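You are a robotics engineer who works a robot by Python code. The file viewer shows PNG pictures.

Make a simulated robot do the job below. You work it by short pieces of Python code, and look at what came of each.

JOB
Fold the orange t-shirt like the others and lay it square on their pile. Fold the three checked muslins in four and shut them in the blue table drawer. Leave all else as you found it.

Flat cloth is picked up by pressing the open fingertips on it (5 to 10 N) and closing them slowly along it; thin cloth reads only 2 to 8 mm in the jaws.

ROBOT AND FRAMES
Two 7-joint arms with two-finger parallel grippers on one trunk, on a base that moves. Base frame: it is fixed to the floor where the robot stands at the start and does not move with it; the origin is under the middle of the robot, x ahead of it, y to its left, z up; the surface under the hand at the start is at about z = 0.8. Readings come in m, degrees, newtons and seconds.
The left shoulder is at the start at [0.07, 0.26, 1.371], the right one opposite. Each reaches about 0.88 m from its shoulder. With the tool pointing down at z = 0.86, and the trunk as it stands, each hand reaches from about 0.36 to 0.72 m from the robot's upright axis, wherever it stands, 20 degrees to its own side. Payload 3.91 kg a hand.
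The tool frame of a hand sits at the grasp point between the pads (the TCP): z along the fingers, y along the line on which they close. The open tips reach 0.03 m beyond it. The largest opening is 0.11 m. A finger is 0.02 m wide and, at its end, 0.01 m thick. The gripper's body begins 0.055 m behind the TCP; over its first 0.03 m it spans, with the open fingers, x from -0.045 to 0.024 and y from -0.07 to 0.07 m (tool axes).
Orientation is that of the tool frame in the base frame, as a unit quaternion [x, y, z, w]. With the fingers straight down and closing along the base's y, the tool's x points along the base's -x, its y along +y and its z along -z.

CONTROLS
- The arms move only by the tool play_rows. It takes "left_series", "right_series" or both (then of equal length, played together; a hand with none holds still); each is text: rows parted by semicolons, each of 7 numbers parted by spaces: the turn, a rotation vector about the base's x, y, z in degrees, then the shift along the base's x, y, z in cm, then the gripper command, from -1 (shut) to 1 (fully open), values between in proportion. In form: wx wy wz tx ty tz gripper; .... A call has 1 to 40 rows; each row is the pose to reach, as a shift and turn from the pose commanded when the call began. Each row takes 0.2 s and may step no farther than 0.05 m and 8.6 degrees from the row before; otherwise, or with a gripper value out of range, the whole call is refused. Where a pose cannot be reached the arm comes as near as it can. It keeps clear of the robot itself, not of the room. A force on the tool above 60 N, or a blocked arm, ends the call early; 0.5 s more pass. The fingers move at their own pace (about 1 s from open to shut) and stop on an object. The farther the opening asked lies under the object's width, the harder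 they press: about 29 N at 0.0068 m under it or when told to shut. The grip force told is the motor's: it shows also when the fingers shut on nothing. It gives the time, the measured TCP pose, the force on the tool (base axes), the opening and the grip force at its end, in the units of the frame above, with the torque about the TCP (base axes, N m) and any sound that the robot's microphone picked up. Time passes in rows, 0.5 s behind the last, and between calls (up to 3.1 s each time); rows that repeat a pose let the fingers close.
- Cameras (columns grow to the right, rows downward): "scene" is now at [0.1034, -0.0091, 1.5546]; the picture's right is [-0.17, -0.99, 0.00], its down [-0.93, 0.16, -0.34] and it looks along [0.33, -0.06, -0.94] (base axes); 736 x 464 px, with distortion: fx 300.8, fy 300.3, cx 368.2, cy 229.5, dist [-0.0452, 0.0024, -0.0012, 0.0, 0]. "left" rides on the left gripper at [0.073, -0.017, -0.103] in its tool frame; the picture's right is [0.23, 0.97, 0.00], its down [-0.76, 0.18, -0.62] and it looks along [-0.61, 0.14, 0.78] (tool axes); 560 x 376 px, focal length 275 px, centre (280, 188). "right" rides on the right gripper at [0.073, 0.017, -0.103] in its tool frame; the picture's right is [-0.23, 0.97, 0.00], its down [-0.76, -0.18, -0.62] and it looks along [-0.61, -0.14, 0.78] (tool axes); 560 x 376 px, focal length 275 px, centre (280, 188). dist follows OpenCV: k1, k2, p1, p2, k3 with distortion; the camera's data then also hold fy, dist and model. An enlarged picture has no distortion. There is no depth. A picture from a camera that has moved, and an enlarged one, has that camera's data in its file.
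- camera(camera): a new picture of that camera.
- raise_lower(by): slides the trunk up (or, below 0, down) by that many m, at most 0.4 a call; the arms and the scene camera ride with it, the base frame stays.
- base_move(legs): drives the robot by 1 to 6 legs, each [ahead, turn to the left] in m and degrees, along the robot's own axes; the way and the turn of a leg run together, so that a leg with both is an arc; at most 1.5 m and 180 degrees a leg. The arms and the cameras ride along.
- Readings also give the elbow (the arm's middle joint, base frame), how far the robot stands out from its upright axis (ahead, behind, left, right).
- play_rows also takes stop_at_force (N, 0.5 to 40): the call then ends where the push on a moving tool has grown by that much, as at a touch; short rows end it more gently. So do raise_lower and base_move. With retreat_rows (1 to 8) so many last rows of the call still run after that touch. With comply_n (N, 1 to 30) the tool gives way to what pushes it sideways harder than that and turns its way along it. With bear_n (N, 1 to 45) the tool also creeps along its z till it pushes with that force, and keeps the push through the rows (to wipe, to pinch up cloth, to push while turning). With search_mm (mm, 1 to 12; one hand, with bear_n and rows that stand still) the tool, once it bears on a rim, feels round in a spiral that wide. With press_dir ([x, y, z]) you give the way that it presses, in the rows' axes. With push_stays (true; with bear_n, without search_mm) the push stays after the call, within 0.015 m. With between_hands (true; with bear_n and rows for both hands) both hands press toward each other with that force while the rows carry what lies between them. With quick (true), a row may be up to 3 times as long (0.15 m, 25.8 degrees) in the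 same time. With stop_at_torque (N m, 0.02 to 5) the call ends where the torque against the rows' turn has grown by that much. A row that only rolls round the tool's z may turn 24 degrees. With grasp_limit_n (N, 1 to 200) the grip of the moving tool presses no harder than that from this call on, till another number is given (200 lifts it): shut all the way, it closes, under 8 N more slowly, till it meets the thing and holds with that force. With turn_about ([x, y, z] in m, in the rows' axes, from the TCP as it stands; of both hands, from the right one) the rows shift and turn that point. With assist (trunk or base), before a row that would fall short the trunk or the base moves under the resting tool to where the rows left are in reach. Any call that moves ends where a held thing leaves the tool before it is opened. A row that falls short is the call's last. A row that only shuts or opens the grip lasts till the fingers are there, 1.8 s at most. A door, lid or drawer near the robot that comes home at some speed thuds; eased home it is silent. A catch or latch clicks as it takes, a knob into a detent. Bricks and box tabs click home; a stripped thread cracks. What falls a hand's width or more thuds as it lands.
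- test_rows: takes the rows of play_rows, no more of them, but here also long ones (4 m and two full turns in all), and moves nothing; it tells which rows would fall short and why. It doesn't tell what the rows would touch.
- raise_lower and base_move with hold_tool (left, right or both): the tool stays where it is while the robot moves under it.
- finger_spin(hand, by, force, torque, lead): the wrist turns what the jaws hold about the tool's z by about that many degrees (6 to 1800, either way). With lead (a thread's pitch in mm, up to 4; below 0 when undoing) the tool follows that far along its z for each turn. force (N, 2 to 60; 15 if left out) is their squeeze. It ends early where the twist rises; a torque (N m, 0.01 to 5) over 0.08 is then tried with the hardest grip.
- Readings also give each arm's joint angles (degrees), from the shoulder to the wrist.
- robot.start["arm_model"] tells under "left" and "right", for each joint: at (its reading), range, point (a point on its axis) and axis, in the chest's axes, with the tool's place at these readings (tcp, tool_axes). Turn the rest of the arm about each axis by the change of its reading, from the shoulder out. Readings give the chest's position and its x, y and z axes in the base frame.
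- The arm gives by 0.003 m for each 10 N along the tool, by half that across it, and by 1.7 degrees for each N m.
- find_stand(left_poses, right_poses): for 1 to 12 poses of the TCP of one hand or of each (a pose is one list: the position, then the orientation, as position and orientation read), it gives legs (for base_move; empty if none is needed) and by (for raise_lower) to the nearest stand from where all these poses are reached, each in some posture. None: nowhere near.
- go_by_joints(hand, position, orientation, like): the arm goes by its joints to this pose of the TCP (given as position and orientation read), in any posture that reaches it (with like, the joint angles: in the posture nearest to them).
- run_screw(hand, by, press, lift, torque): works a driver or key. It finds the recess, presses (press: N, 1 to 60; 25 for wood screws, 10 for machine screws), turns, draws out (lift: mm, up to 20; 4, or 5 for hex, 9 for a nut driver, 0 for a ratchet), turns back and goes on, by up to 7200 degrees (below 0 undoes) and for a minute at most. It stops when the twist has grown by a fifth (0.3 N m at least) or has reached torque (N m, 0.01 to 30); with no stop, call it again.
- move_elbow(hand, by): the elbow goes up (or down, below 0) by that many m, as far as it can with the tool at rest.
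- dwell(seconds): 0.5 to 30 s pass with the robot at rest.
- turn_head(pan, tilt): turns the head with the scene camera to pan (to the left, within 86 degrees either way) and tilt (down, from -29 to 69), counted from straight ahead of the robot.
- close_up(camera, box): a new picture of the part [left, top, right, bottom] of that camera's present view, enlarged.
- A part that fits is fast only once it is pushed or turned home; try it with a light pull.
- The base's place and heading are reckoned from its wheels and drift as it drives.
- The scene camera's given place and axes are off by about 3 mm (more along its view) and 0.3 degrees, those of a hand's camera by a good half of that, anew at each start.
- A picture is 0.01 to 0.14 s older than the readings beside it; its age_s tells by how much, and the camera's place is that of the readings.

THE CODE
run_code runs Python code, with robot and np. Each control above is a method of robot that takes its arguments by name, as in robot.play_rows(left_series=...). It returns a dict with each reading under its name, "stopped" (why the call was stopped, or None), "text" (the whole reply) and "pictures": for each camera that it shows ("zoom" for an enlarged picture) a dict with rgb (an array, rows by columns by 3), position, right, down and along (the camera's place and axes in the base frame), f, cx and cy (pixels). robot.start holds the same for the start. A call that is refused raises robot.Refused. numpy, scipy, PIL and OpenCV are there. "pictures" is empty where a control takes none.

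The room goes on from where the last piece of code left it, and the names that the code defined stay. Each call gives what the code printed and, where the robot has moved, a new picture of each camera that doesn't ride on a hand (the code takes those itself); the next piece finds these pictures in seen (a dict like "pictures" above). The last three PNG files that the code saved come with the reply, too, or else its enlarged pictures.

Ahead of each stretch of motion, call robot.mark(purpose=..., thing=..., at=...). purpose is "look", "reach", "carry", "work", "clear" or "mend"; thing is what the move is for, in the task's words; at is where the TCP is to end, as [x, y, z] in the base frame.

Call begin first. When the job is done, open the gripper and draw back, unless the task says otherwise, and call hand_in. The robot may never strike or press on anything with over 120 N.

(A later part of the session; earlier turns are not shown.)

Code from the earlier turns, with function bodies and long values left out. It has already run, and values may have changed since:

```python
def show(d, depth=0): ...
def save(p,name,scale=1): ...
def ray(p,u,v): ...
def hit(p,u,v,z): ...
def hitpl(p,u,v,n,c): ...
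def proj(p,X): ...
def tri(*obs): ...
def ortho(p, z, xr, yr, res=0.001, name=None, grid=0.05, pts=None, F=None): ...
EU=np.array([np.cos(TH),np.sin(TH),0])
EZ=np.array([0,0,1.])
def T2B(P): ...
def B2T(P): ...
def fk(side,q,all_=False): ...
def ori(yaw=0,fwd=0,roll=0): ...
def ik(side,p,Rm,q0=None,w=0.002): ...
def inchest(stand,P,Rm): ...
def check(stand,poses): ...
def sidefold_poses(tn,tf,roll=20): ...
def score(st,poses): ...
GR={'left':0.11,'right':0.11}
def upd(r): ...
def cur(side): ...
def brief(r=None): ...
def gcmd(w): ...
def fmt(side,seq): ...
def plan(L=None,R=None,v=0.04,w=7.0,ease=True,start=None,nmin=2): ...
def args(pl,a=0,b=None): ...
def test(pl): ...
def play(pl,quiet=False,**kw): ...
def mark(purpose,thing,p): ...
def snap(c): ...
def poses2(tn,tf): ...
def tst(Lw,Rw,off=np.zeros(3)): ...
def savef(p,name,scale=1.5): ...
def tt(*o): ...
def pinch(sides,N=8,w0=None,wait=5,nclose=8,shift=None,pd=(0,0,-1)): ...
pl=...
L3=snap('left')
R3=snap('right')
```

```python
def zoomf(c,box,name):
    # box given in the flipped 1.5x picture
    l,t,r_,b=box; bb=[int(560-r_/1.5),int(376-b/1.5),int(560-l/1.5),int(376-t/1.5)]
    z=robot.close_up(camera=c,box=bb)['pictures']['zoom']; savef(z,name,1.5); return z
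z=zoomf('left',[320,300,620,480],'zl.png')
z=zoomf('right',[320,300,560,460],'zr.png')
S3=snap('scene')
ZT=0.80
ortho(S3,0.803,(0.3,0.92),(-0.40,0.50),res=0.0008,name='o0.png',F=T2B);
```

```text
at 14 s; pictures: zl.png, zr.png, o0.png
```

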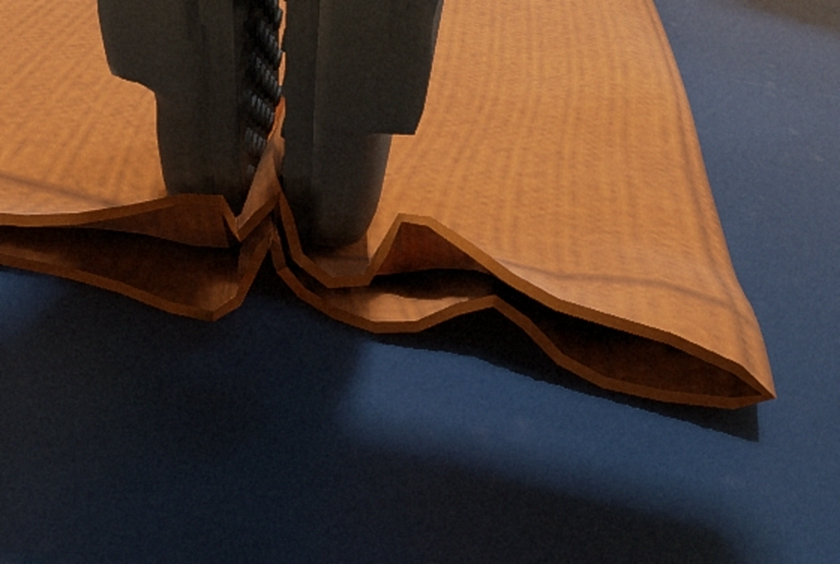

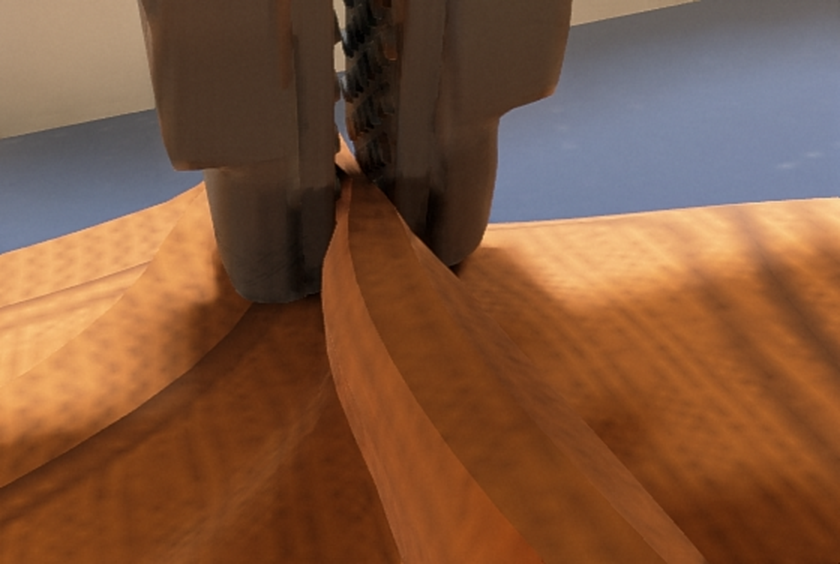

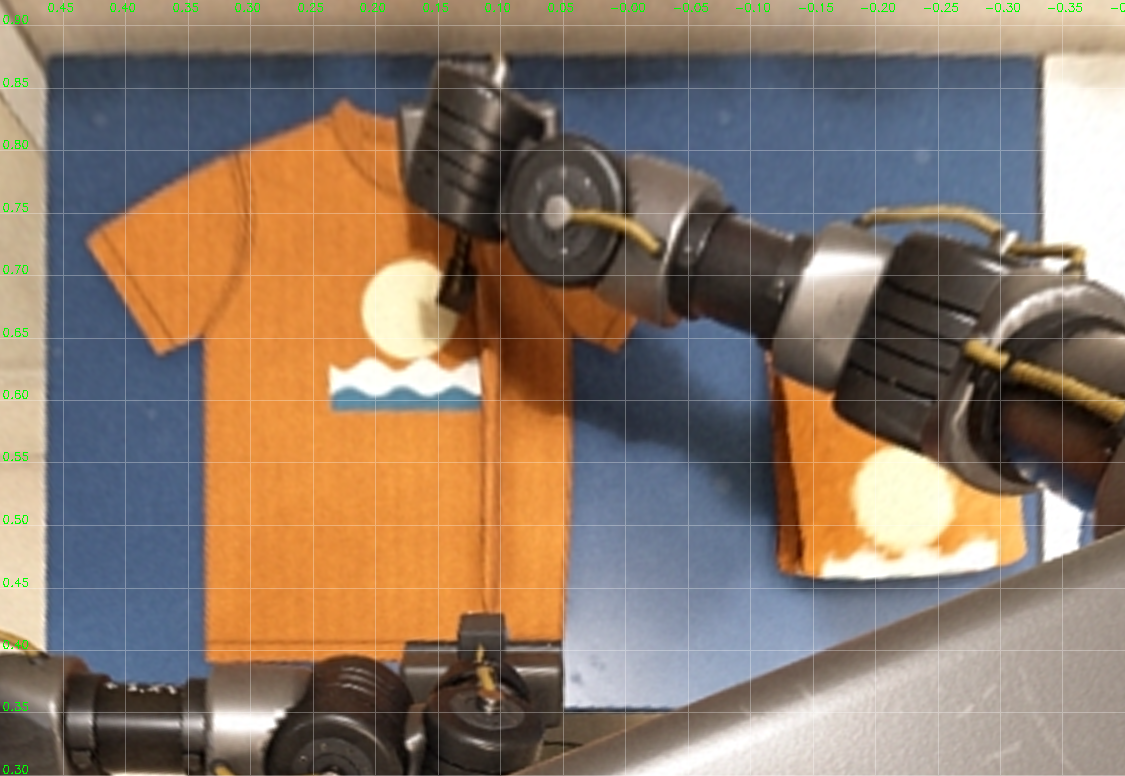

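```python
def tip(side):
    p,R_=cur(side); return p+0.03*R_[:,2]
def W(t,R_,g=None): return (np.array(t,float)-0.03*R_[:,2],R_,g)
tL,tR=tip('left'),tip('right'); print(tL,tR,np.linalg.norm(tR-tL))
def ridge(tL,tR,hL,hR,sgn):
    # tips when the sheet is peeled up about a (slanted) line and hangs plumb; sgn: +1 = inward is +v
    al=np.arctan2(hR-hL,tR[0]-tL[0]); n=np.array([-np.sin(al),sgn*np.cos(al),0])
    return tL+hL*np.cos(al)*(n+EZ), tR+hR*np.cos(al)*(n+EZ), np.degrees(al)
Lw=[];Rw=[]
for f in (0.12,0.5,1.0):
    a,b,al=ridge(tL,tR,0.132*f,0.185*f,+1)
    e=(b-a)/np.linalg.norm(b-a)*0.001*f
    Lw.append(W(a-e+[0,0,0.002],ori(0,35+al,12*f),0)); Rw.append(W(b+e+[0,0,0.002],ori(0,40+al*0.7,12*f),0))
    print(a,b,al)
pl=plan(L=Lw,R=Rw,v=0.025); t=test(pl)
F1=(tL,tR)
```

```text
[0.4199 0.1079 0.808 ] [0.8073 0.1097 0.8083] 0.38744093829885584
[0.4196 0.1238 0.8238] [0.807  0.1319 0.8305] 0.9404592539341999
[0.4154 0.1736 0.8738] [0.801  0.2018 0.9006] 3.9128379347072197
[0.4022 0.2375 0.9388] [0.7825 0.2913 0.9916] 7.7895153229839975
13 rows: every row is in reach
at 14 s; pictures: scene
```

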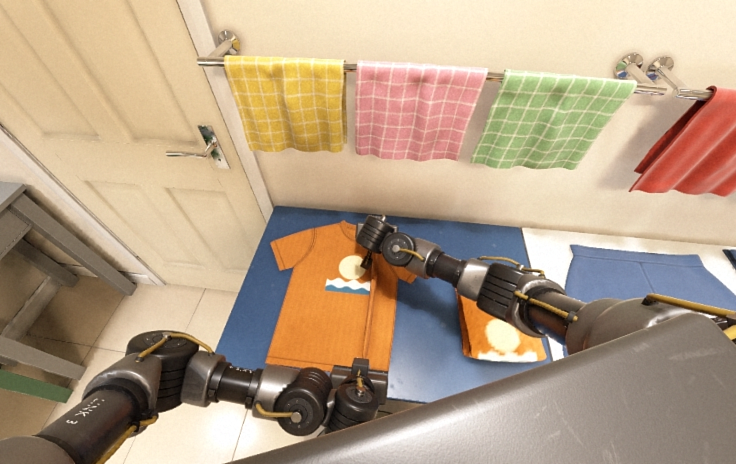

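```python
mark("work","the orange t-shirt",pl['left'][-1][0])
play(pl)
def look(sc=True,box=None):
    global Ln,Rn,Sn
    Ln=snap('left'); Rn=snap('right'); savef(Ln,'L.png'); savef(Rn,'R.png'); Sn=snap('scene')
    if box is not None:
        z=robot.close_up(camera='scene',box=box)['pictures']['zoom']; save(z,'Z.png',1.4); return z
Zn=look(box=[200,170,520,400])
```

```text
t 17.5 stopped None base [0.1288, -0.0019, -0.1] chest z 1.3311
  left [0.3816 0.2329 0.9592] z [ 0.67  0.16 -0.72] y [-0.    0.98  0.21] F [ 0.5  0.1 -0.3] open 0.0034 gf 28.9 q [  49   20 -111  139  -10 -113   94] el [0.3  0.51 1.08]
  right [0.7629 0.2854 1.0105] z [ 0.71  0.14 -0.69] y [0.   0.98 0.2 ] F [-0.9 -0.1  0. ] open 0.0039 gf 28.6 q [ 48   0 -60  76  14 -83  69] el [ 0.54 -0.03  1.09]
  > left joints allow a turn about the tool's z of: [70.0, -80.0]
  > right joints allow a turn about the tool's z of: [120.0, -360.0]
at 18 s; pictures: scene, L.png, R.png, Z.png
```

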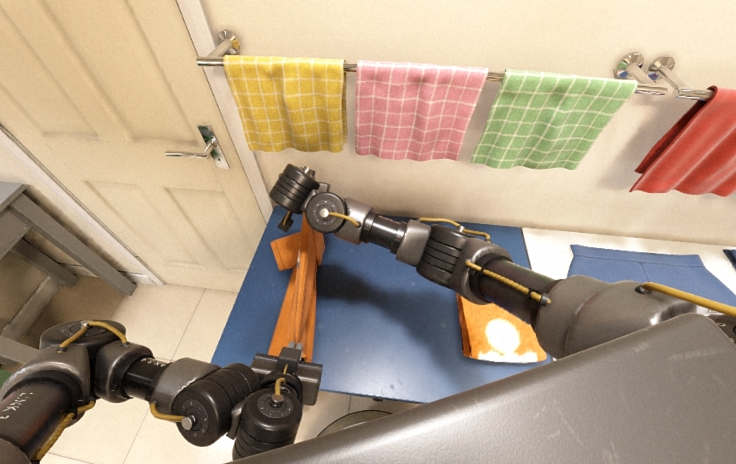

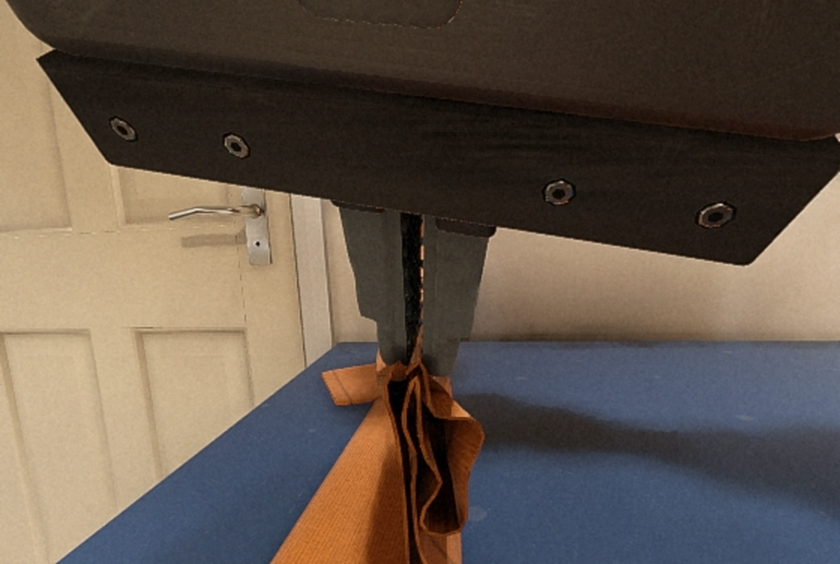

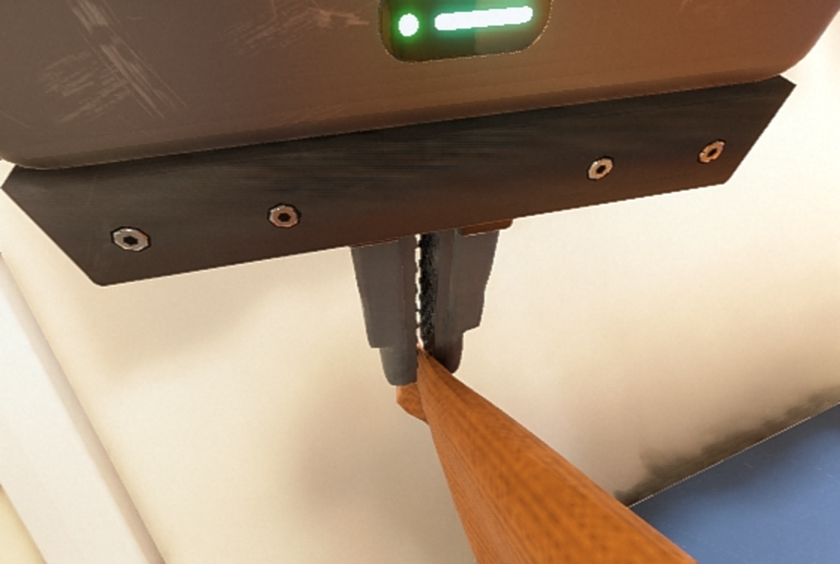

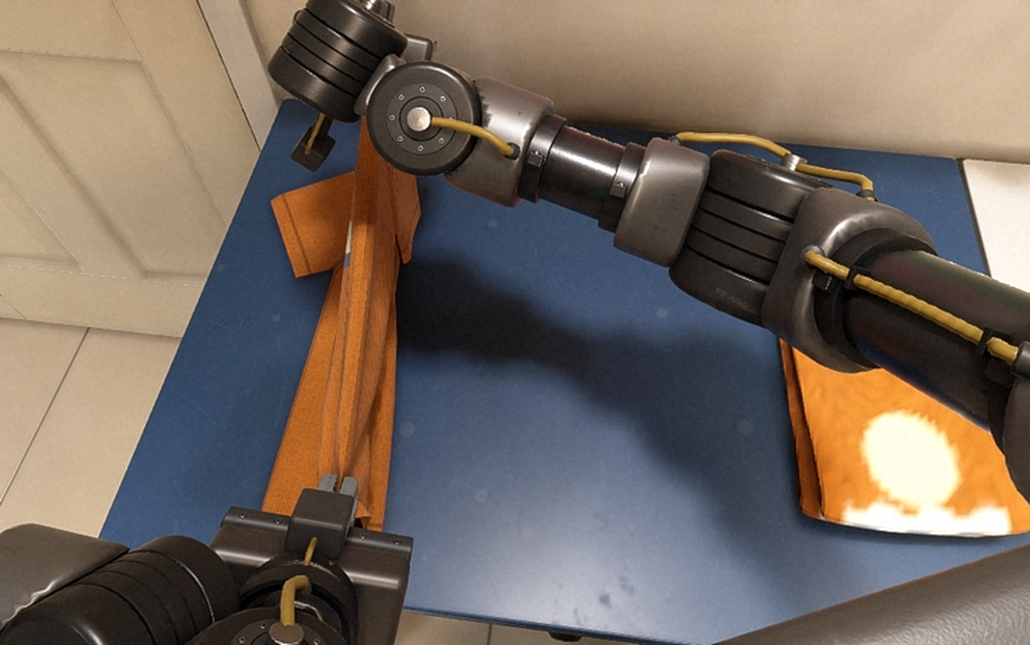

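```python
Za=robot.close_up(camera='scene',box=[260,205,370,295])['pictures']['zoom']; save(Za,'Z.png',1.5)
Zb=robot.close_up(camera='scene',box=[250,280,360,380])['pictures']['zoom']; save(Zb,'Z2.png',1.5)
print(Za['rgb'].shape)
z=zoomf('left',[300,330,600,564],'zl.png')
```

```text
(461, 736, 3)
at 18 s; pictures: Z.png, Z2.png, zl.png
```

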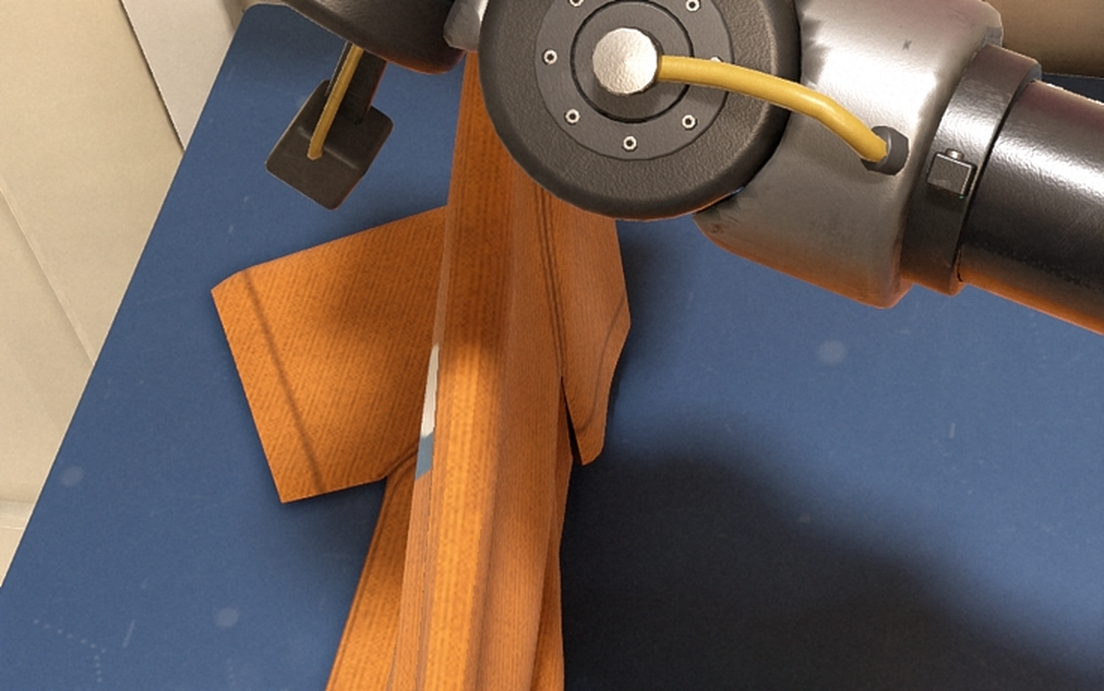

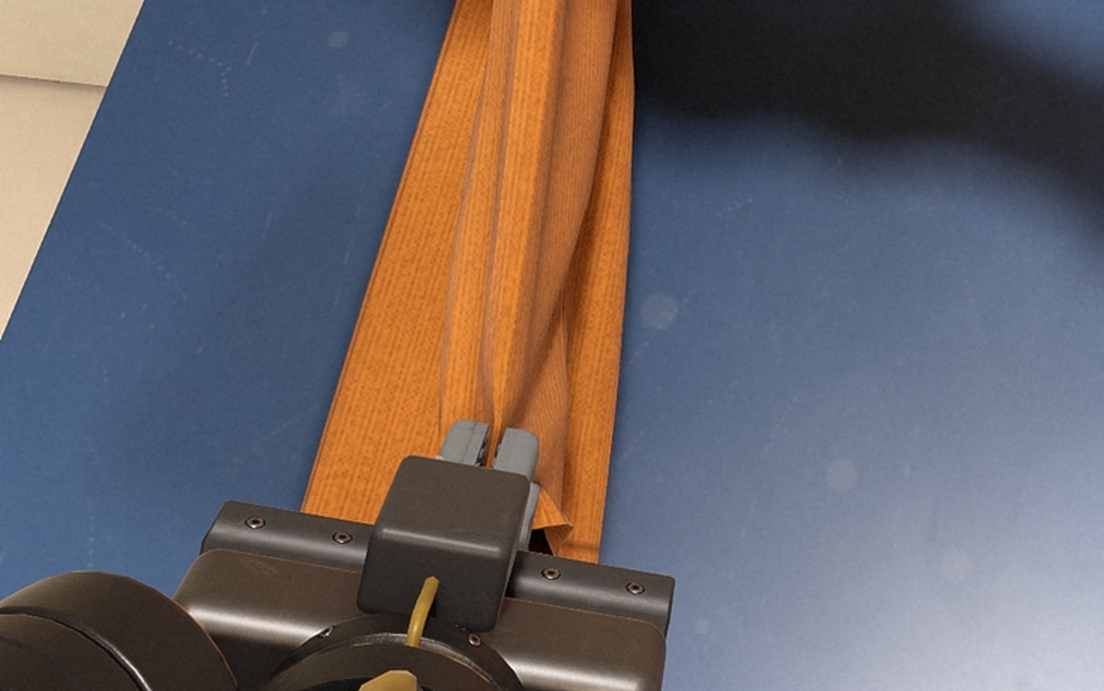

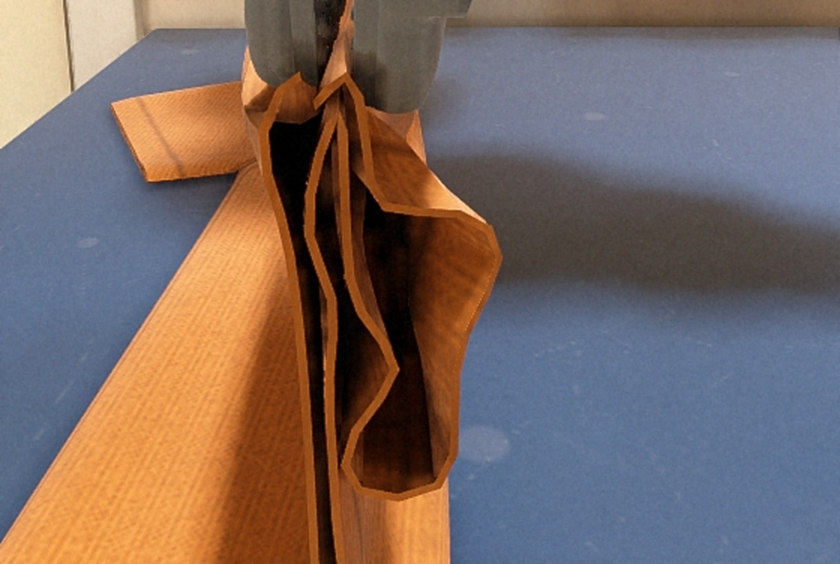

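```python
for z_ in (0.803,0.815,0.83):
    print(z_,'sleeve tip',B2T(hit(Za,630/1.5,325/1.5,z_)),'low corner',B2T(hit(Za,585/1.5,464/1.5,z_)),'foot',B2T(hit(Zb,602/1.5,545/1.5,z_)),B2T(hit(Zb,633/1.5,100/1.5,z_)),'Lcam foot',B2T(hit(z,560-450/1.5,376-550/1.5,z_)))
print('left edge',B2T(hit(Zb,303/1.5,510/1.5,0.803)),B2T(hit(Za,213/1.5,290/1.5,0.803)))
for u_ in (0.72,0.735):
    print(B2T(hitpl(Za,630/1.5,325/1.5,EU,u_)))
print(B2T(hitpl(Za,585/1.5,464/1.5,EU,0.63)))
```

```text
0.803 sleeve tip [0.7282 0.2619 0.803 ] low corner [0.6648 0.2657 0.803 ] foot [0.412  0.2275 0.803 ] [0.5759 0.2539 0.803 ] Lcam foot [0.4569 0.2314 0.803 ]
0.815 sleeve tip [0.7202 0.2588 0.815 ] low corner [0.6578 0.2625 0.815 ] foot [0.4092 0.225  0.815 ] [0.5704 0.251  0.815 ] Lcam foot [0.4435 0.23   0.815 ]
0.83 sleeve tip [0.7103 0.255  0.83  ] low corner [0.6492 0.2587 0.83  ] foot [0.4057 0.2219 0.83  ] [0.5636 0.2474 0.83  ] Lcam foot [0.4268 0.2282 0.83  ]
left edge [0.4111 0.3333 0.803 ] [0.7254 0.4279 0.803 ]
[0.72   0.2588 0.8153]
[0.735  0.2645 0.7928]
[0.63   0.2501 0.8632]
at 18 s; pictures: none, as the robot has not moved
```

```python
tL,tR=F1
Lw=[];Rw=[]
for f,dl,rl,rr in ((0.81,0.035,13,15),(0.45,0.042,15,20),(0.08,0.060,15,22)):
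    a,b,al=ridge(tL,tR,0.132*f,(0.185*f if f>0.1 else 0.012),+1)
    e=(b-a)/np.linalg.norm(b-a)*0.001
    o=np.array([0,-dl,0.001])
    Lw.append(W(a-e+o,ori(0,35+al,rl),0)); Rw.append(W(b+e+o,ori(0,40+al*0.7,rr),0))
    print(a+o,b+o,al)
pl=plan(L=Lw,R=Rw,v=0.018); t=test(pl)
if 'every row' in t['text']:
    mark("work","the orange t-shirt",pl['left'][-1][0])
    play(pl); Zn=look(box=[230,180,490,400])
```

```text
[0.4082 0.1785 0.9153] [0.7909 0.2227 0.9583] 6.322877326106976
[0.4163 0.1251 0.8683] [0.8022 0.1506 0.8924] 3.522593895622125
[0.4199 0.0585 0.8195] [0.8073 0.0617 0.8213] 0.21295231530591352
19 rows: every row is in reach
t 22.5 stopped None base [0.1288, -0.0019, -0.1] chest z 1.3308
  left [0.4012 0.052  0.8434] z [ 0.58  0.21 -0.79] y [0.   0.97 0.26] F [ 0.3  0.2 -0.6] open 0.0034 gf 28.4 q [  34   -6 -109   99   -8 -106   91] el [0.3  0.32 1.01]
  right [0.7888 0.0531 0.8427] z [ 0.65  0.29 -0.71] y [0.   0.93 0.38] F [-0.9 -0.   0.3] open 0.0039 gf 29.0 q [ 18  21 -30  86  -7 -51  72] el [ 0.45 -0.23  1.  ]
  > left joints allow a turn about the tool's z of: [80.0, -110.0]
  > right joints allow a turn about the tool's z of: [100.0, -340.0]
at 23 s; pictures: scene, L.png, R.png, Z.png
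```

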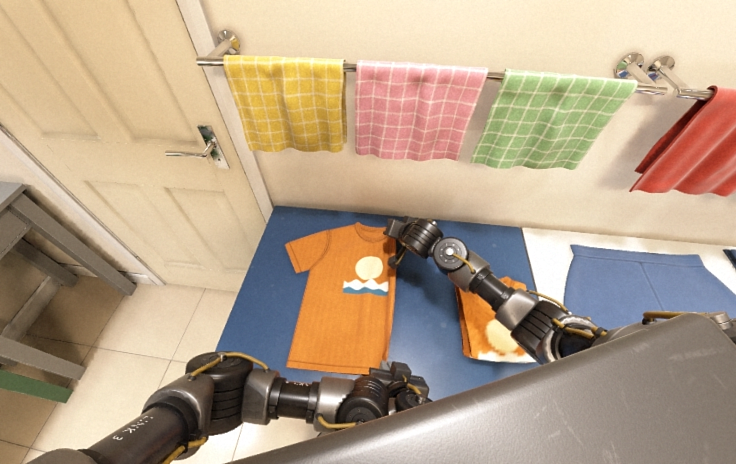

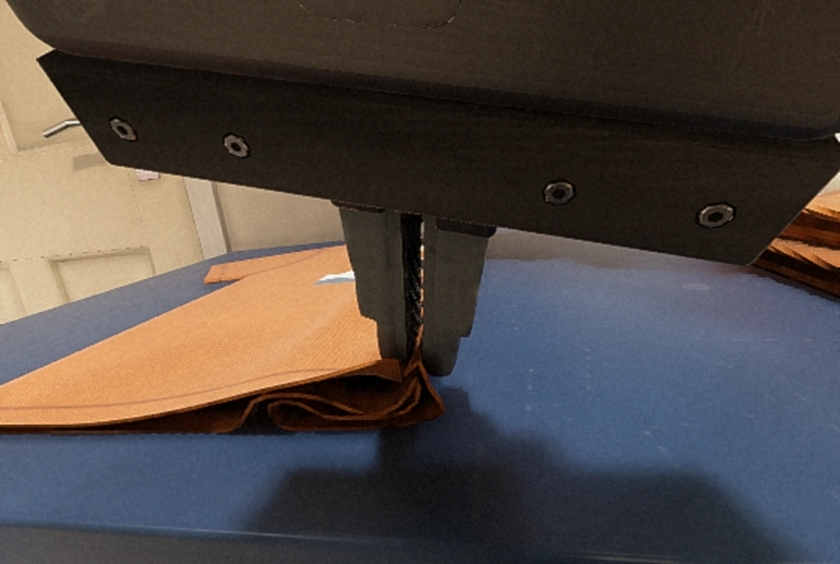

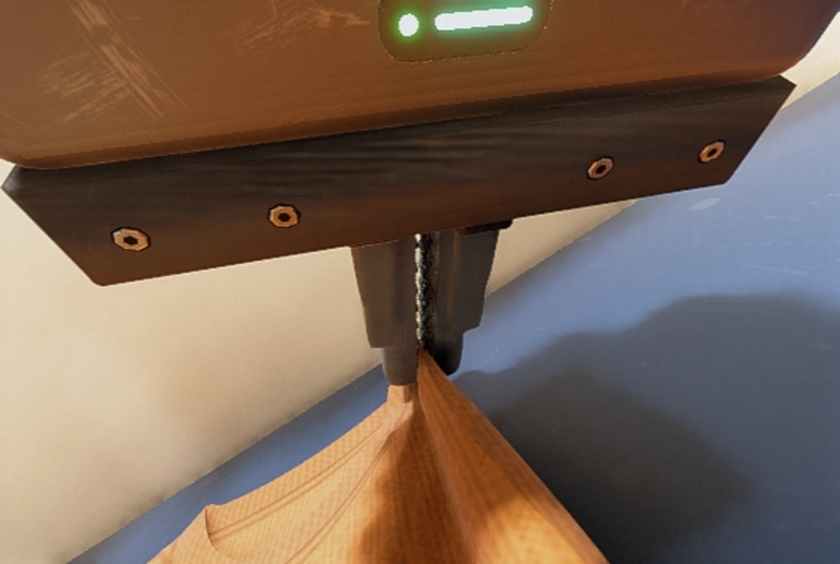

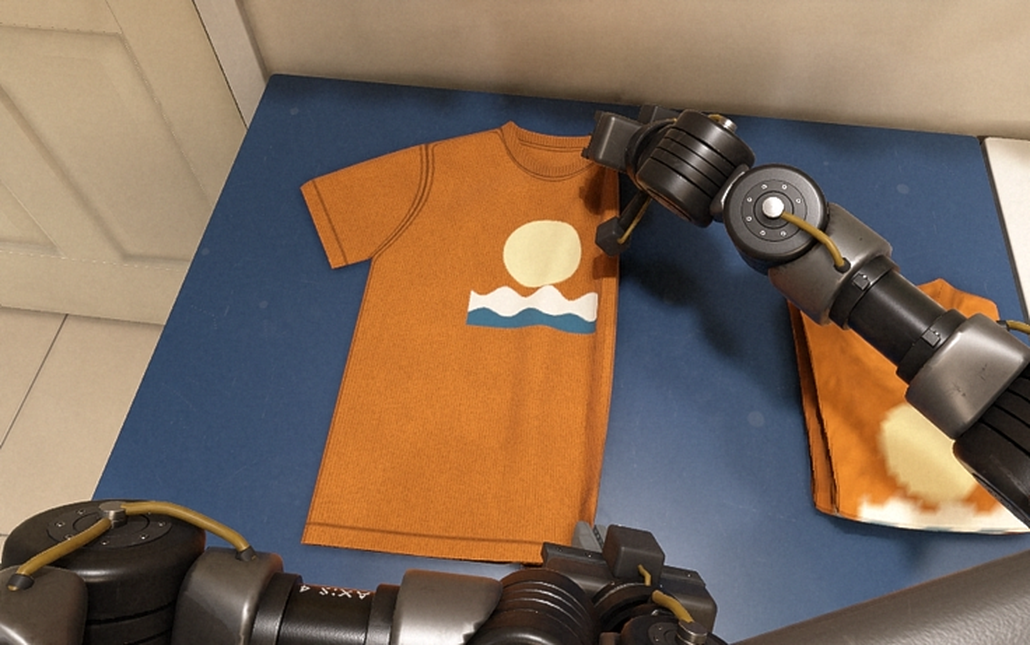

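```python
pL,RL=cur('left'); pR,RR=cur('right')
mark("clear","the orange t-shirt",(0.403,0.2,0.87))
pl1=plan(L=[(pL,RL,0.018)],R=[(pR,RR,0.018)],ease=False,nmin=2)
st={s:pl1[s][-1] for s in pl1}
pl2=plan(L=[(pL+[0,-0.006,0.018],RL,0.026),(pL+[0,0.03,0.05],ori(0,35,8),0.035),((0.403,0.20,0.868),ori(0,35,0),0.04)],
         R=[(pR+[0,-0.008,0.018],RR,0.026),(pR+[-0.005,0.03,0.05],ori(0,40,12),0.035),((0.785,0.20,0.868),ori(0,40,0),0.04)],v=0.03,start=st)
def cat(*pls): return {s:sum([p[s] for p in pls],[]) for s in pls[0]}
pl=cat(pl1,pl2); t=test(pl)
if 'every row' in t['text']:
    play(pl); look()
    ortho(Sn,0.807,(0.3,0.92),(-0.40,0.50),res=0.0008,name='o0.png',F=T2B);
```

```text
11 rows: every row is in reach
t 25.7 stopped None base [0.1288, -0.0019, -0.1] chest z 1.331
  left [0.4028 0.2008 0.8677] z [ 0.58  0.   -0.82] y [-0.  1.  0.] F [0.1 0.3 0.1] open 0.038 gf 0.1 q [  45   21 -110  123   -7  -88   98] el [0.28 0.51 1.07]
  right [0.7855 0.2003 0.8689] z [ 0.64  0.   -0.77] y [-0.  1.  0.] F [-0.3 -0.3  0.8] open 0.0398 gf 0.0 q [ 41   5 -59  64   5 -73  70] el [ 0.53 -0.08  1.06]
  > left joints allow a turn about the tool's z of: [300.0, -90.0]
  > right joints allow a turn about the tool's z of: [120.0, -360.0]
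at 26 s; pictures: scene, L.png, R.png, o0.png
```

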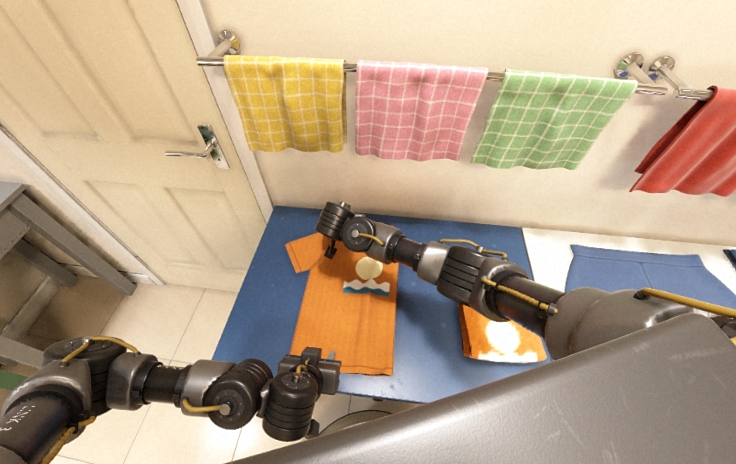

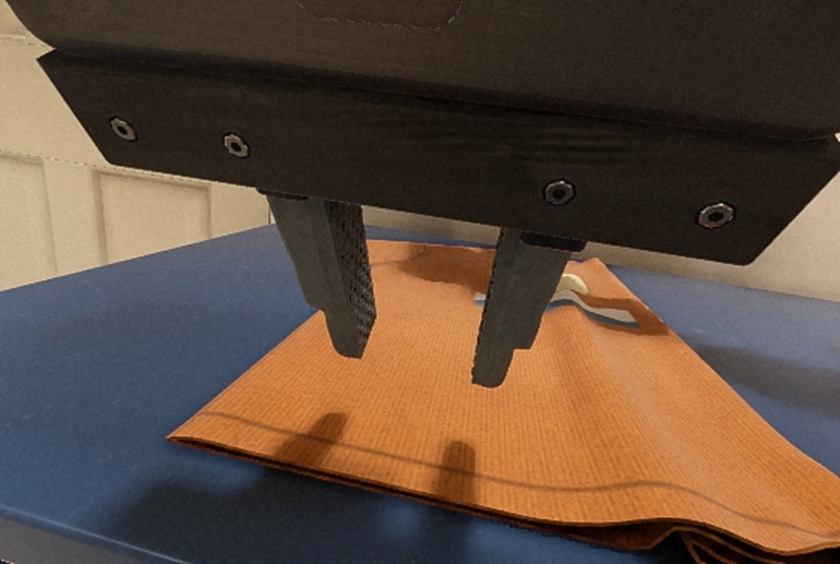

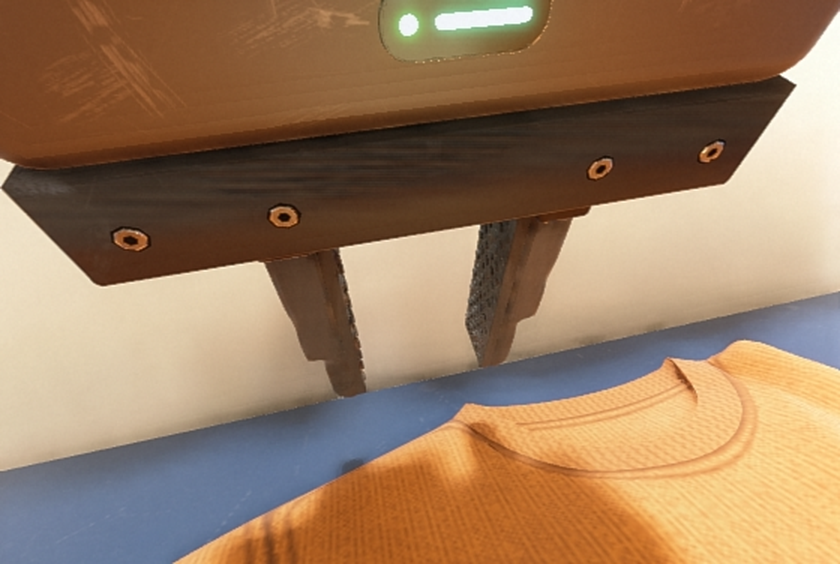

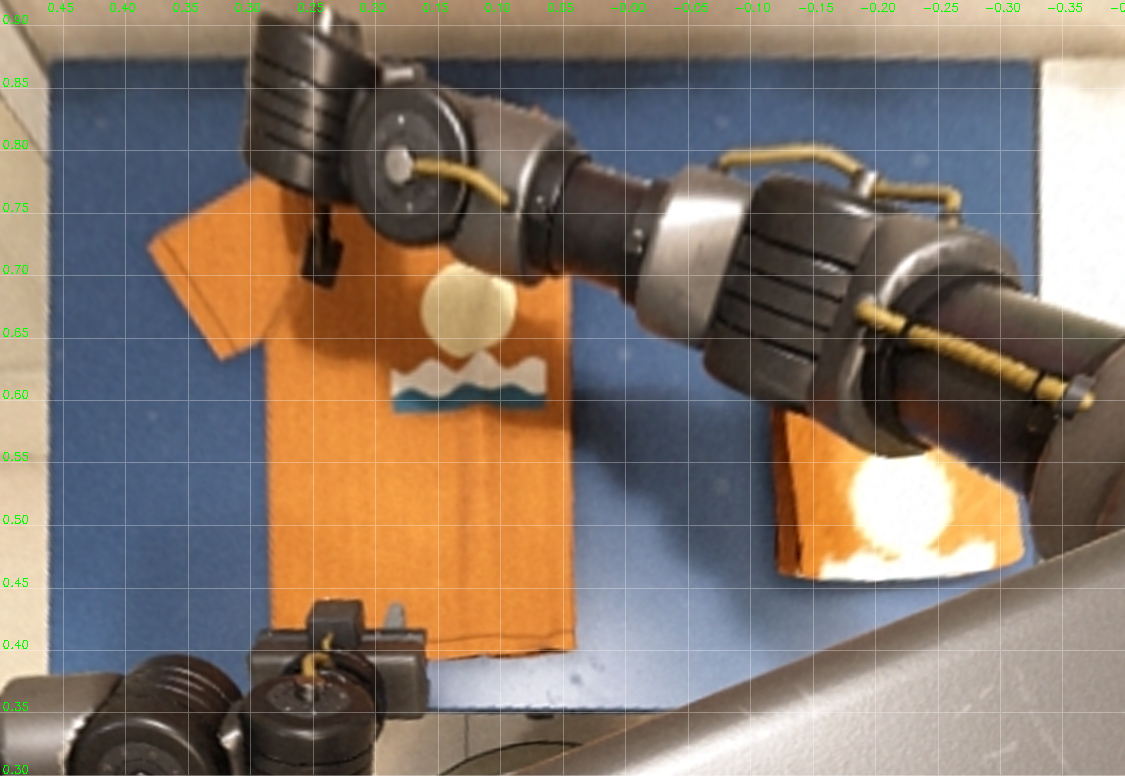

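```python
a=ortho(Rn,0.807,(0.70,0.9),(0.0,0.36),res=0.0004,name='oR.png',F=T2B,grid=0.02);
a=ortho(Ln,0.807,(0.36,0.56),(0.0,0.36),res=0.0004,name='oL.png',F=T2B,grid=0.02);
```

```text
at 26 s; pictures: oR.png, oL.png
```

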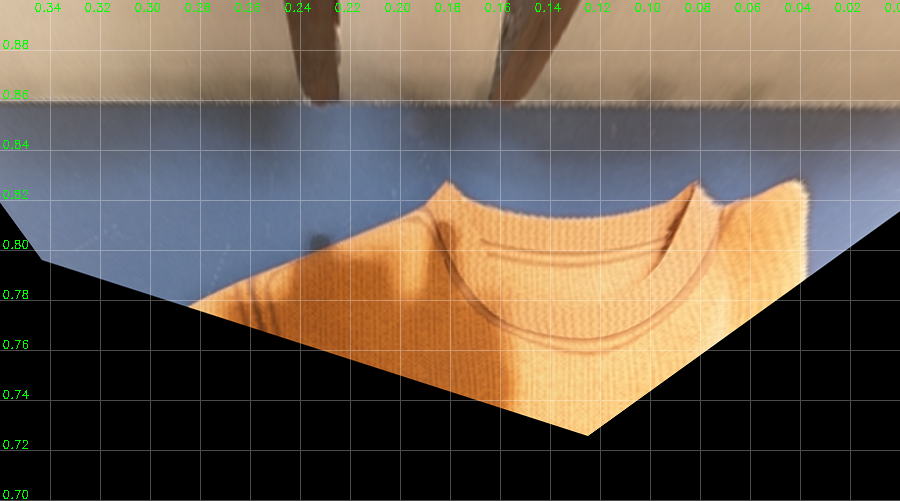

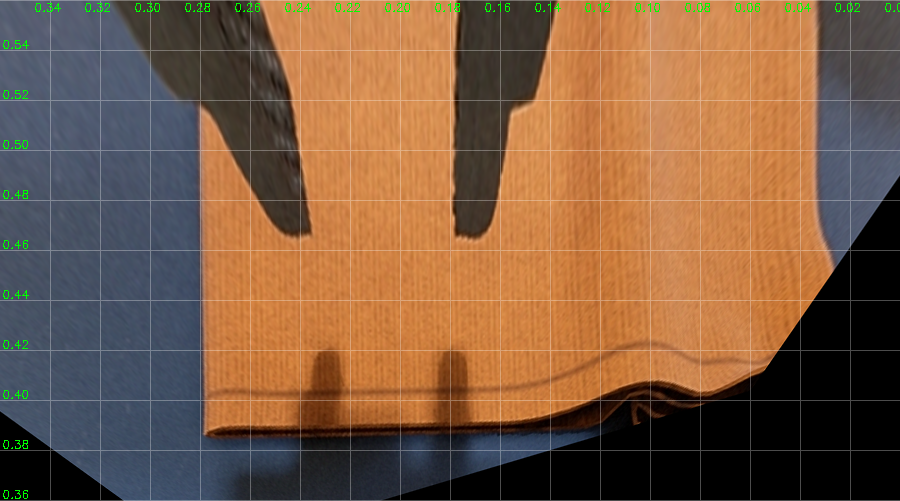

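```python
pl=plan(L=[((0.399,0.204,0.836),ori(0,35,0),0.042)],R=[((0.782,0.212,0.835),ori(0,40,0),0.042)],v=0.02)
tL=np.array([0.416,0.185,0.808]); tR=np.array([0.801,0.193,0.808])
def fold2(tL,tR):
    up=([],[]); dn=([],[])
    for f in (0.15,0.55,1.0):
        a,b,al=ridge(tL,tR,0.10*f,0.142*f,-1); e=(b-a)/np.linalg.norm(b-a)*0.001*f
        up[0].append(W(a-e+[0,0,0.002],ori(0,35+al,-15*f),0)); up[1].append(W(b+e+[0,0,0.002],ori(0,40+al*0.7,-8*f),0))
    for f,dl,rl,rr in ((0.62,0.008,-22,-14),(0.12,0.024,-24,-16)):
        a,b,al=ridge(tL,tR,0.10*f,(0.142*f if f>0.2 else 0.012),-1); e=(b-a)/np.linalg.norm(b-a)*0.001
        o=np.array([0,dl,0.001])
        dn[0].append(W(a-e+o,ori(0,35+al,rl),0)); dn[1].append(W(b+e+o,ori(0,40+al*0.7,rr),0))
    return up,dn
up,dn=fold2(tL,tR)
pl2=plan(L=up[0]+dn[0],R=up[1]+dn[1],v=0.02,start={'left':W(tL,ori(0,35,0),0),'right':W(tR,ori(0,40,0),0)})
t=test(cat(pl,pl2))
```

```text
27 rows: left hand would fall short: row 20, 21, 22, 23, 24, 25, 26, 27 (row 20: joint 3, 7 at its end (1 is at the shoulder); short by 0.01 m and 1.0 degrees; another posture of the arm reaches the last pose; with assist the robot looks for a place from which the rows are in reach)
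at 26 s; pictures: scene
```

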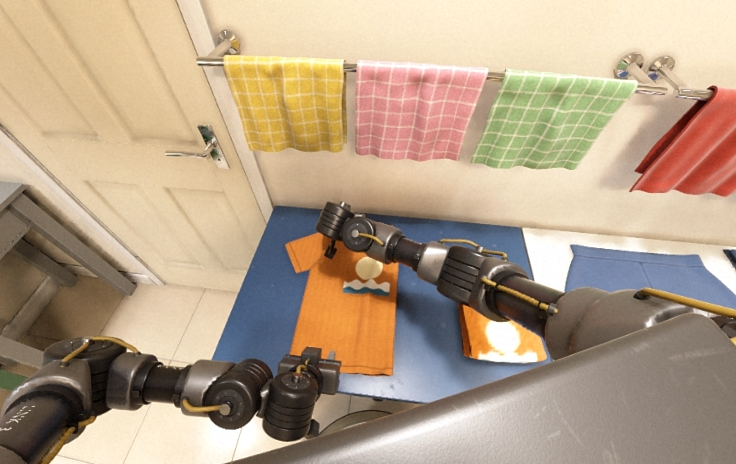

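```python
def fold2(tL,tR,r0,r1,r2,tn=35,hn=0.10):
    up=([],[]); dn=([],[])
    for f in (0.15,0.55,1.0):
        a,b,al=ridge(tL,tR,hn*f,0.142*f,-1); e=(b-a)/np.linalg.norm(b-a)*0.001*f
        up[0].append(W(a-e+[0,0,0.002],ori(0,tn+al,r0*f),0)); up[1].append(W(b+e+[0,0,0.002],ori(0,40+al*0.7,-8*f),0))
    for f,dl,rl,rr in ((0.62,0.008,r1,-14),(0.12,0.024,r2,-16)):
        a,b,al=ridge(tL,tR,hn*f,(0.142*f if f>0.2 else 0.012),-1); e=(b-a)/np.linalg.norm(b-a)*0.001
        o=np.array([0,dl,0.001])
        dn[0].append(W(a-e+o,ori(0,tn+al,rl),0)); dn[1].append(W(b+e+o,ori(0,40+al*0.7,rr),0))
    return up,dn
for prm in [(-8,-14,-18,35),(-4,-10,-16,35),(0,-10,-20,35),(-10,-16,-20,30),(-5,-12,-18,30)]:
    pl=plan(L=[((0.399,0.204,0.836),ori(0,prm[3],0),0.042)],R=[((0.782,0.212,0.835),ori(0,40,0),0.042)],v=0.02)
    up,dn=fold2(tL,tR,*prm)
    pl2=plan(L=up[0]+dn[0],R=up[1]+dn[1],v=0.02,start={'left':W(tL,ori(0,prm[3],0),0),'right':W(tR,ori(0,40,0),0)})
    print(prm); t=test(cat(pl,pl2))
```

```text
(-8, -14, -18, 35)
27 rows: left hand would fall short: row 23, 24, 25, 26, 27 (row 23: joint 3, 7 at its end (1 is at the shoulder); short by 0.008 m and 1.0 degrees; another posture of the arm reaches the last pose; with assist the robot looks for a place from which the rows are in reach)
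(-4, -10, -16, 35)
27 rows: left hand would fall short: row 24, 25, 26, 27 (row 24: joint 3, 7 at its end (1 is at the shoulder); short by 0.005 m and 1.0 degrees; another posture of the arm reaches the last pose; with assist the robot looks for a place from which the rows are in reach)
(0, -10, -20, 35)
27 rows: left hand would fall short: row 24, 25, 26, 27 (row 24: joint 3, 7 at its end (1 is at the shoulder); short by 0.016 m and 2.0 degrees; another posture of the arm reaches the last pose; with assist the robot looks for a place from which the rows are in reach)
(-10, -16, -20, 30)
27 rows: every row is in reach
(-5, -12, -18, 30)
27 rows: every row is in reach
at 26 s; pictures: scene
```

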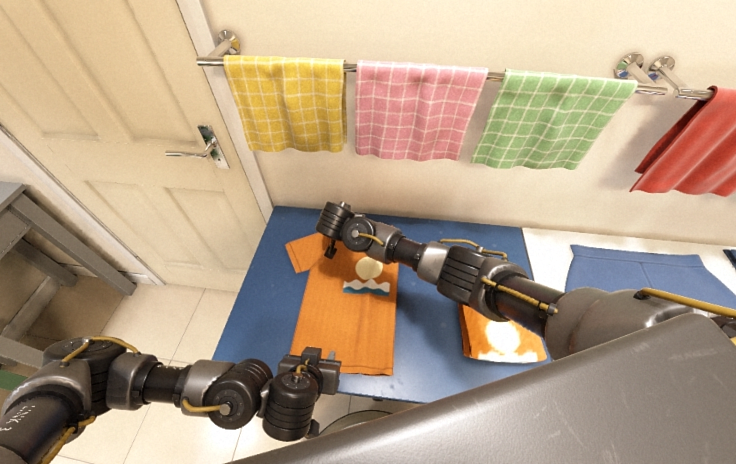

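```python
prm=(-10,-16,-20,29)
pl=plan(L=[((0.401,0.204,0.837),ori(0,29,0),0.042)],R=[((0.782,0.212,0.835),ori(0,40,0),0.042)],v=0.02)
up,dn=fold2(tL,tR,*prm)
pl2=plan(L=up[0]+dn[0],R=up[1]+dn[1],v=0.02,start={'left':W(tL,ori(0,prm[3],0),0),'right':W(tR,ori(0,40,0),0)})
t=test(cat(pl,pl2))
if 'every row' in t['text']:
    mark("reach","the orange t-shirt",(0.401,0.204,0.835))
    play(pl)
    mark("work","the orange t-shirt",(0.401,0.185,0.833))
    pinch(['left','right'],N=8,wait=3,shift={'left':np.array([0,-0.019,0]),'right':np.array([0,-0.019,0])})
    Zn=look(box=[230,180,490,400])
```

```text
27 rows: every row is in reach
t 27.2 stopped None base [0.1288, -0.0019, -0.1] chest z 1.331
  left [0.4013 0.2037 0.8371] z [ 0.48  0.   -0.88] y [-0.  1. -0.] F [0.1 0.3 0.3] open 0.0411 gf 0.0 q [ 28  24 -90 118  -5 -84  76] el [0.2  0.49 1.01]
  right [0.7822 0.2122 0.8346] z [ 0.64  0.   -0.77] y [-0.  1. -0.] F [-0.3 -0.3  0.3] open 0.0398 gf 0.0 q [ 41   1 -61  54   7 -67  71] el [ 0.52 -0.05  1.06]
  > left joints allow a turn about the tool's z of: [310.0, -160.0]
  > right joints allow a turn about the tool's z of: [100.0, -360.0]
t 30.0 stopped None base [0.1288, -0.0019, -0.1] chest z 1.3311
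  left [0.4015 0.1854 0.8332] z [ 0.49  0.   -0.87] y [-0.  1. -0.] F [0.1 1.9 7.2] open 0.0052 gf 3.9 q [ 31  21 -95 116  -4 -85  80] el [0.22 0.48 1.02]
  right [0.781  0.1949 0.8311] z [ 0.64  0.01 -0.77] y [-0.    1.    0.01] F [-0.6  1.7  7.5] open 0.0047 gf 5.9 q [ 40   4 -61  58   8 -67  71] el [ 0.52 -0.07  1.05]
  > left joints allow a turn about the tool's z of: [310.0, -160.0]
  > right joints allow a turn about the tool's z of: [110.0, -360.0]
at 30 s; pictures: scene, L.png, R.png, Z.png
```

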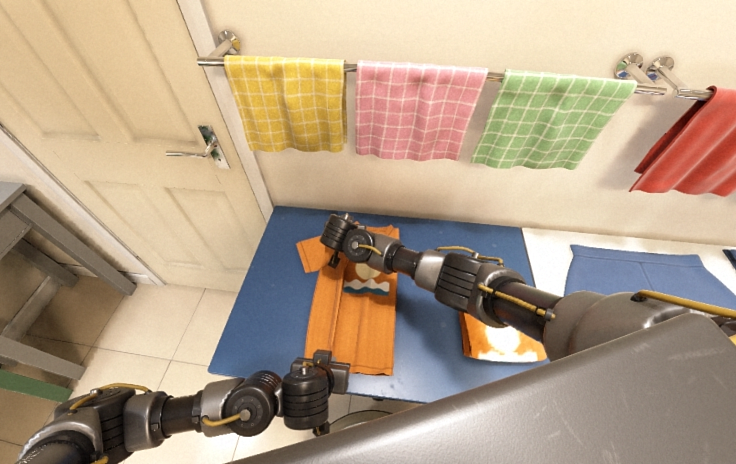

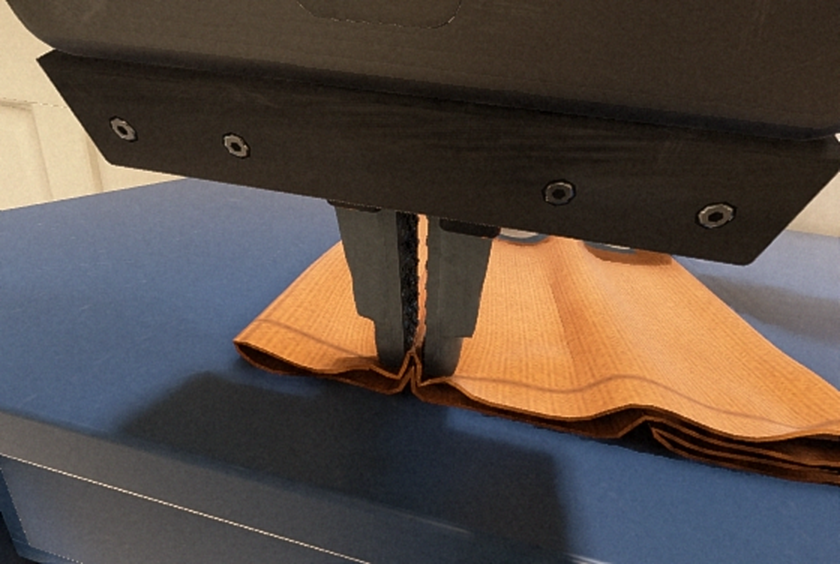

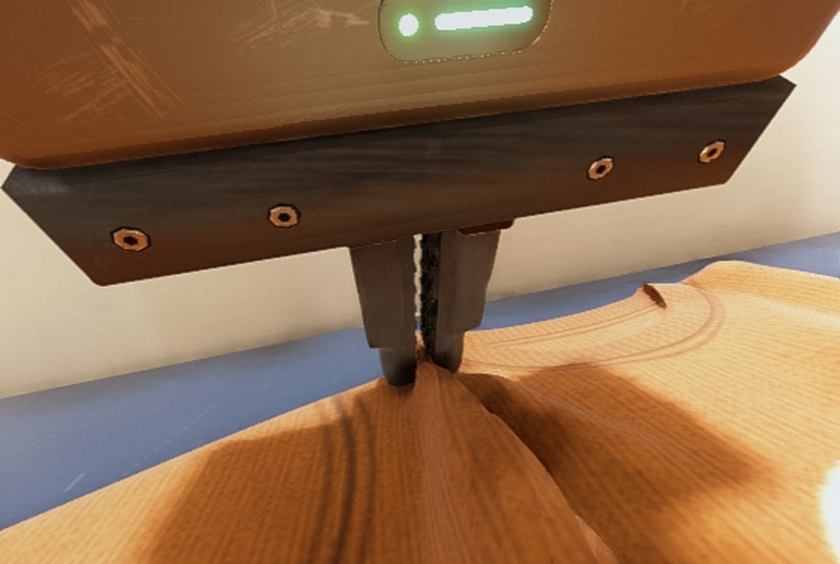

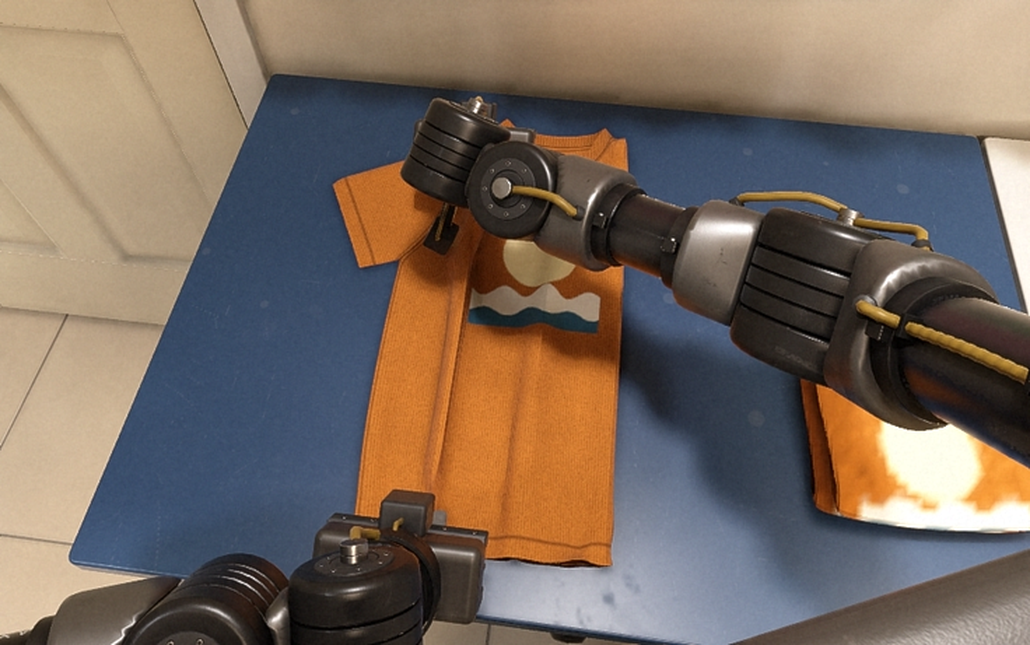

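```python
tL,tR=tip('left'),tip('right'); print(tL,tR)
up,dn=fold2(tL,tR,*prm)
pl=plan(L=up[0],R=up[1],v=0.022)
pl2=plan(L=dn[0],R=dn[1],v=0.018,start={s:pl[s][-1] for s in pl})
t=test(cat(pl,pl2))
if 'every row' in t['text']:
    mark("work","the orange t-shirt",pl['left'][-1][0])
    play(pl); Zn=look(box=[270,200,470,390])
```

```text
[0.4162 0.1854 0.807 ] [0.8003 0.1951 0.8081]
26 rows: every row is in reach
t 32.9 stopped None base [0.1288, -0.0019, -0.1] chest z 1.331
  left [0.3871 0.0906 0.9289] z [ 0.57 -0.14 -0.81] y [ 0.01  0.99 -0.17] F [0.5 0.3 0. ] open 0.0034 gf 29.3 q [ 34   9 -99 126  -5 -97  91] el [0.27 0.42 1.02]
  right [0.7659 0.0555 0.9685] z [ 0.7  -0.11 -0.71] y [ 0.    0.99 -0.15] F [-0.7  0.1  0.3] open 0.0044 gf 5.7 q [ 38  27 -57 102   7 -96  62] el [ 0.55 -0.22  1.06]
  > left joints allow a turn about the tool's z of: [270.0, -80.0]
  > right joints allow a turn about the tool's z of: [150.0, -290.0]
at 33 s; pictures: scene, L.png, R.png, Z.png
```

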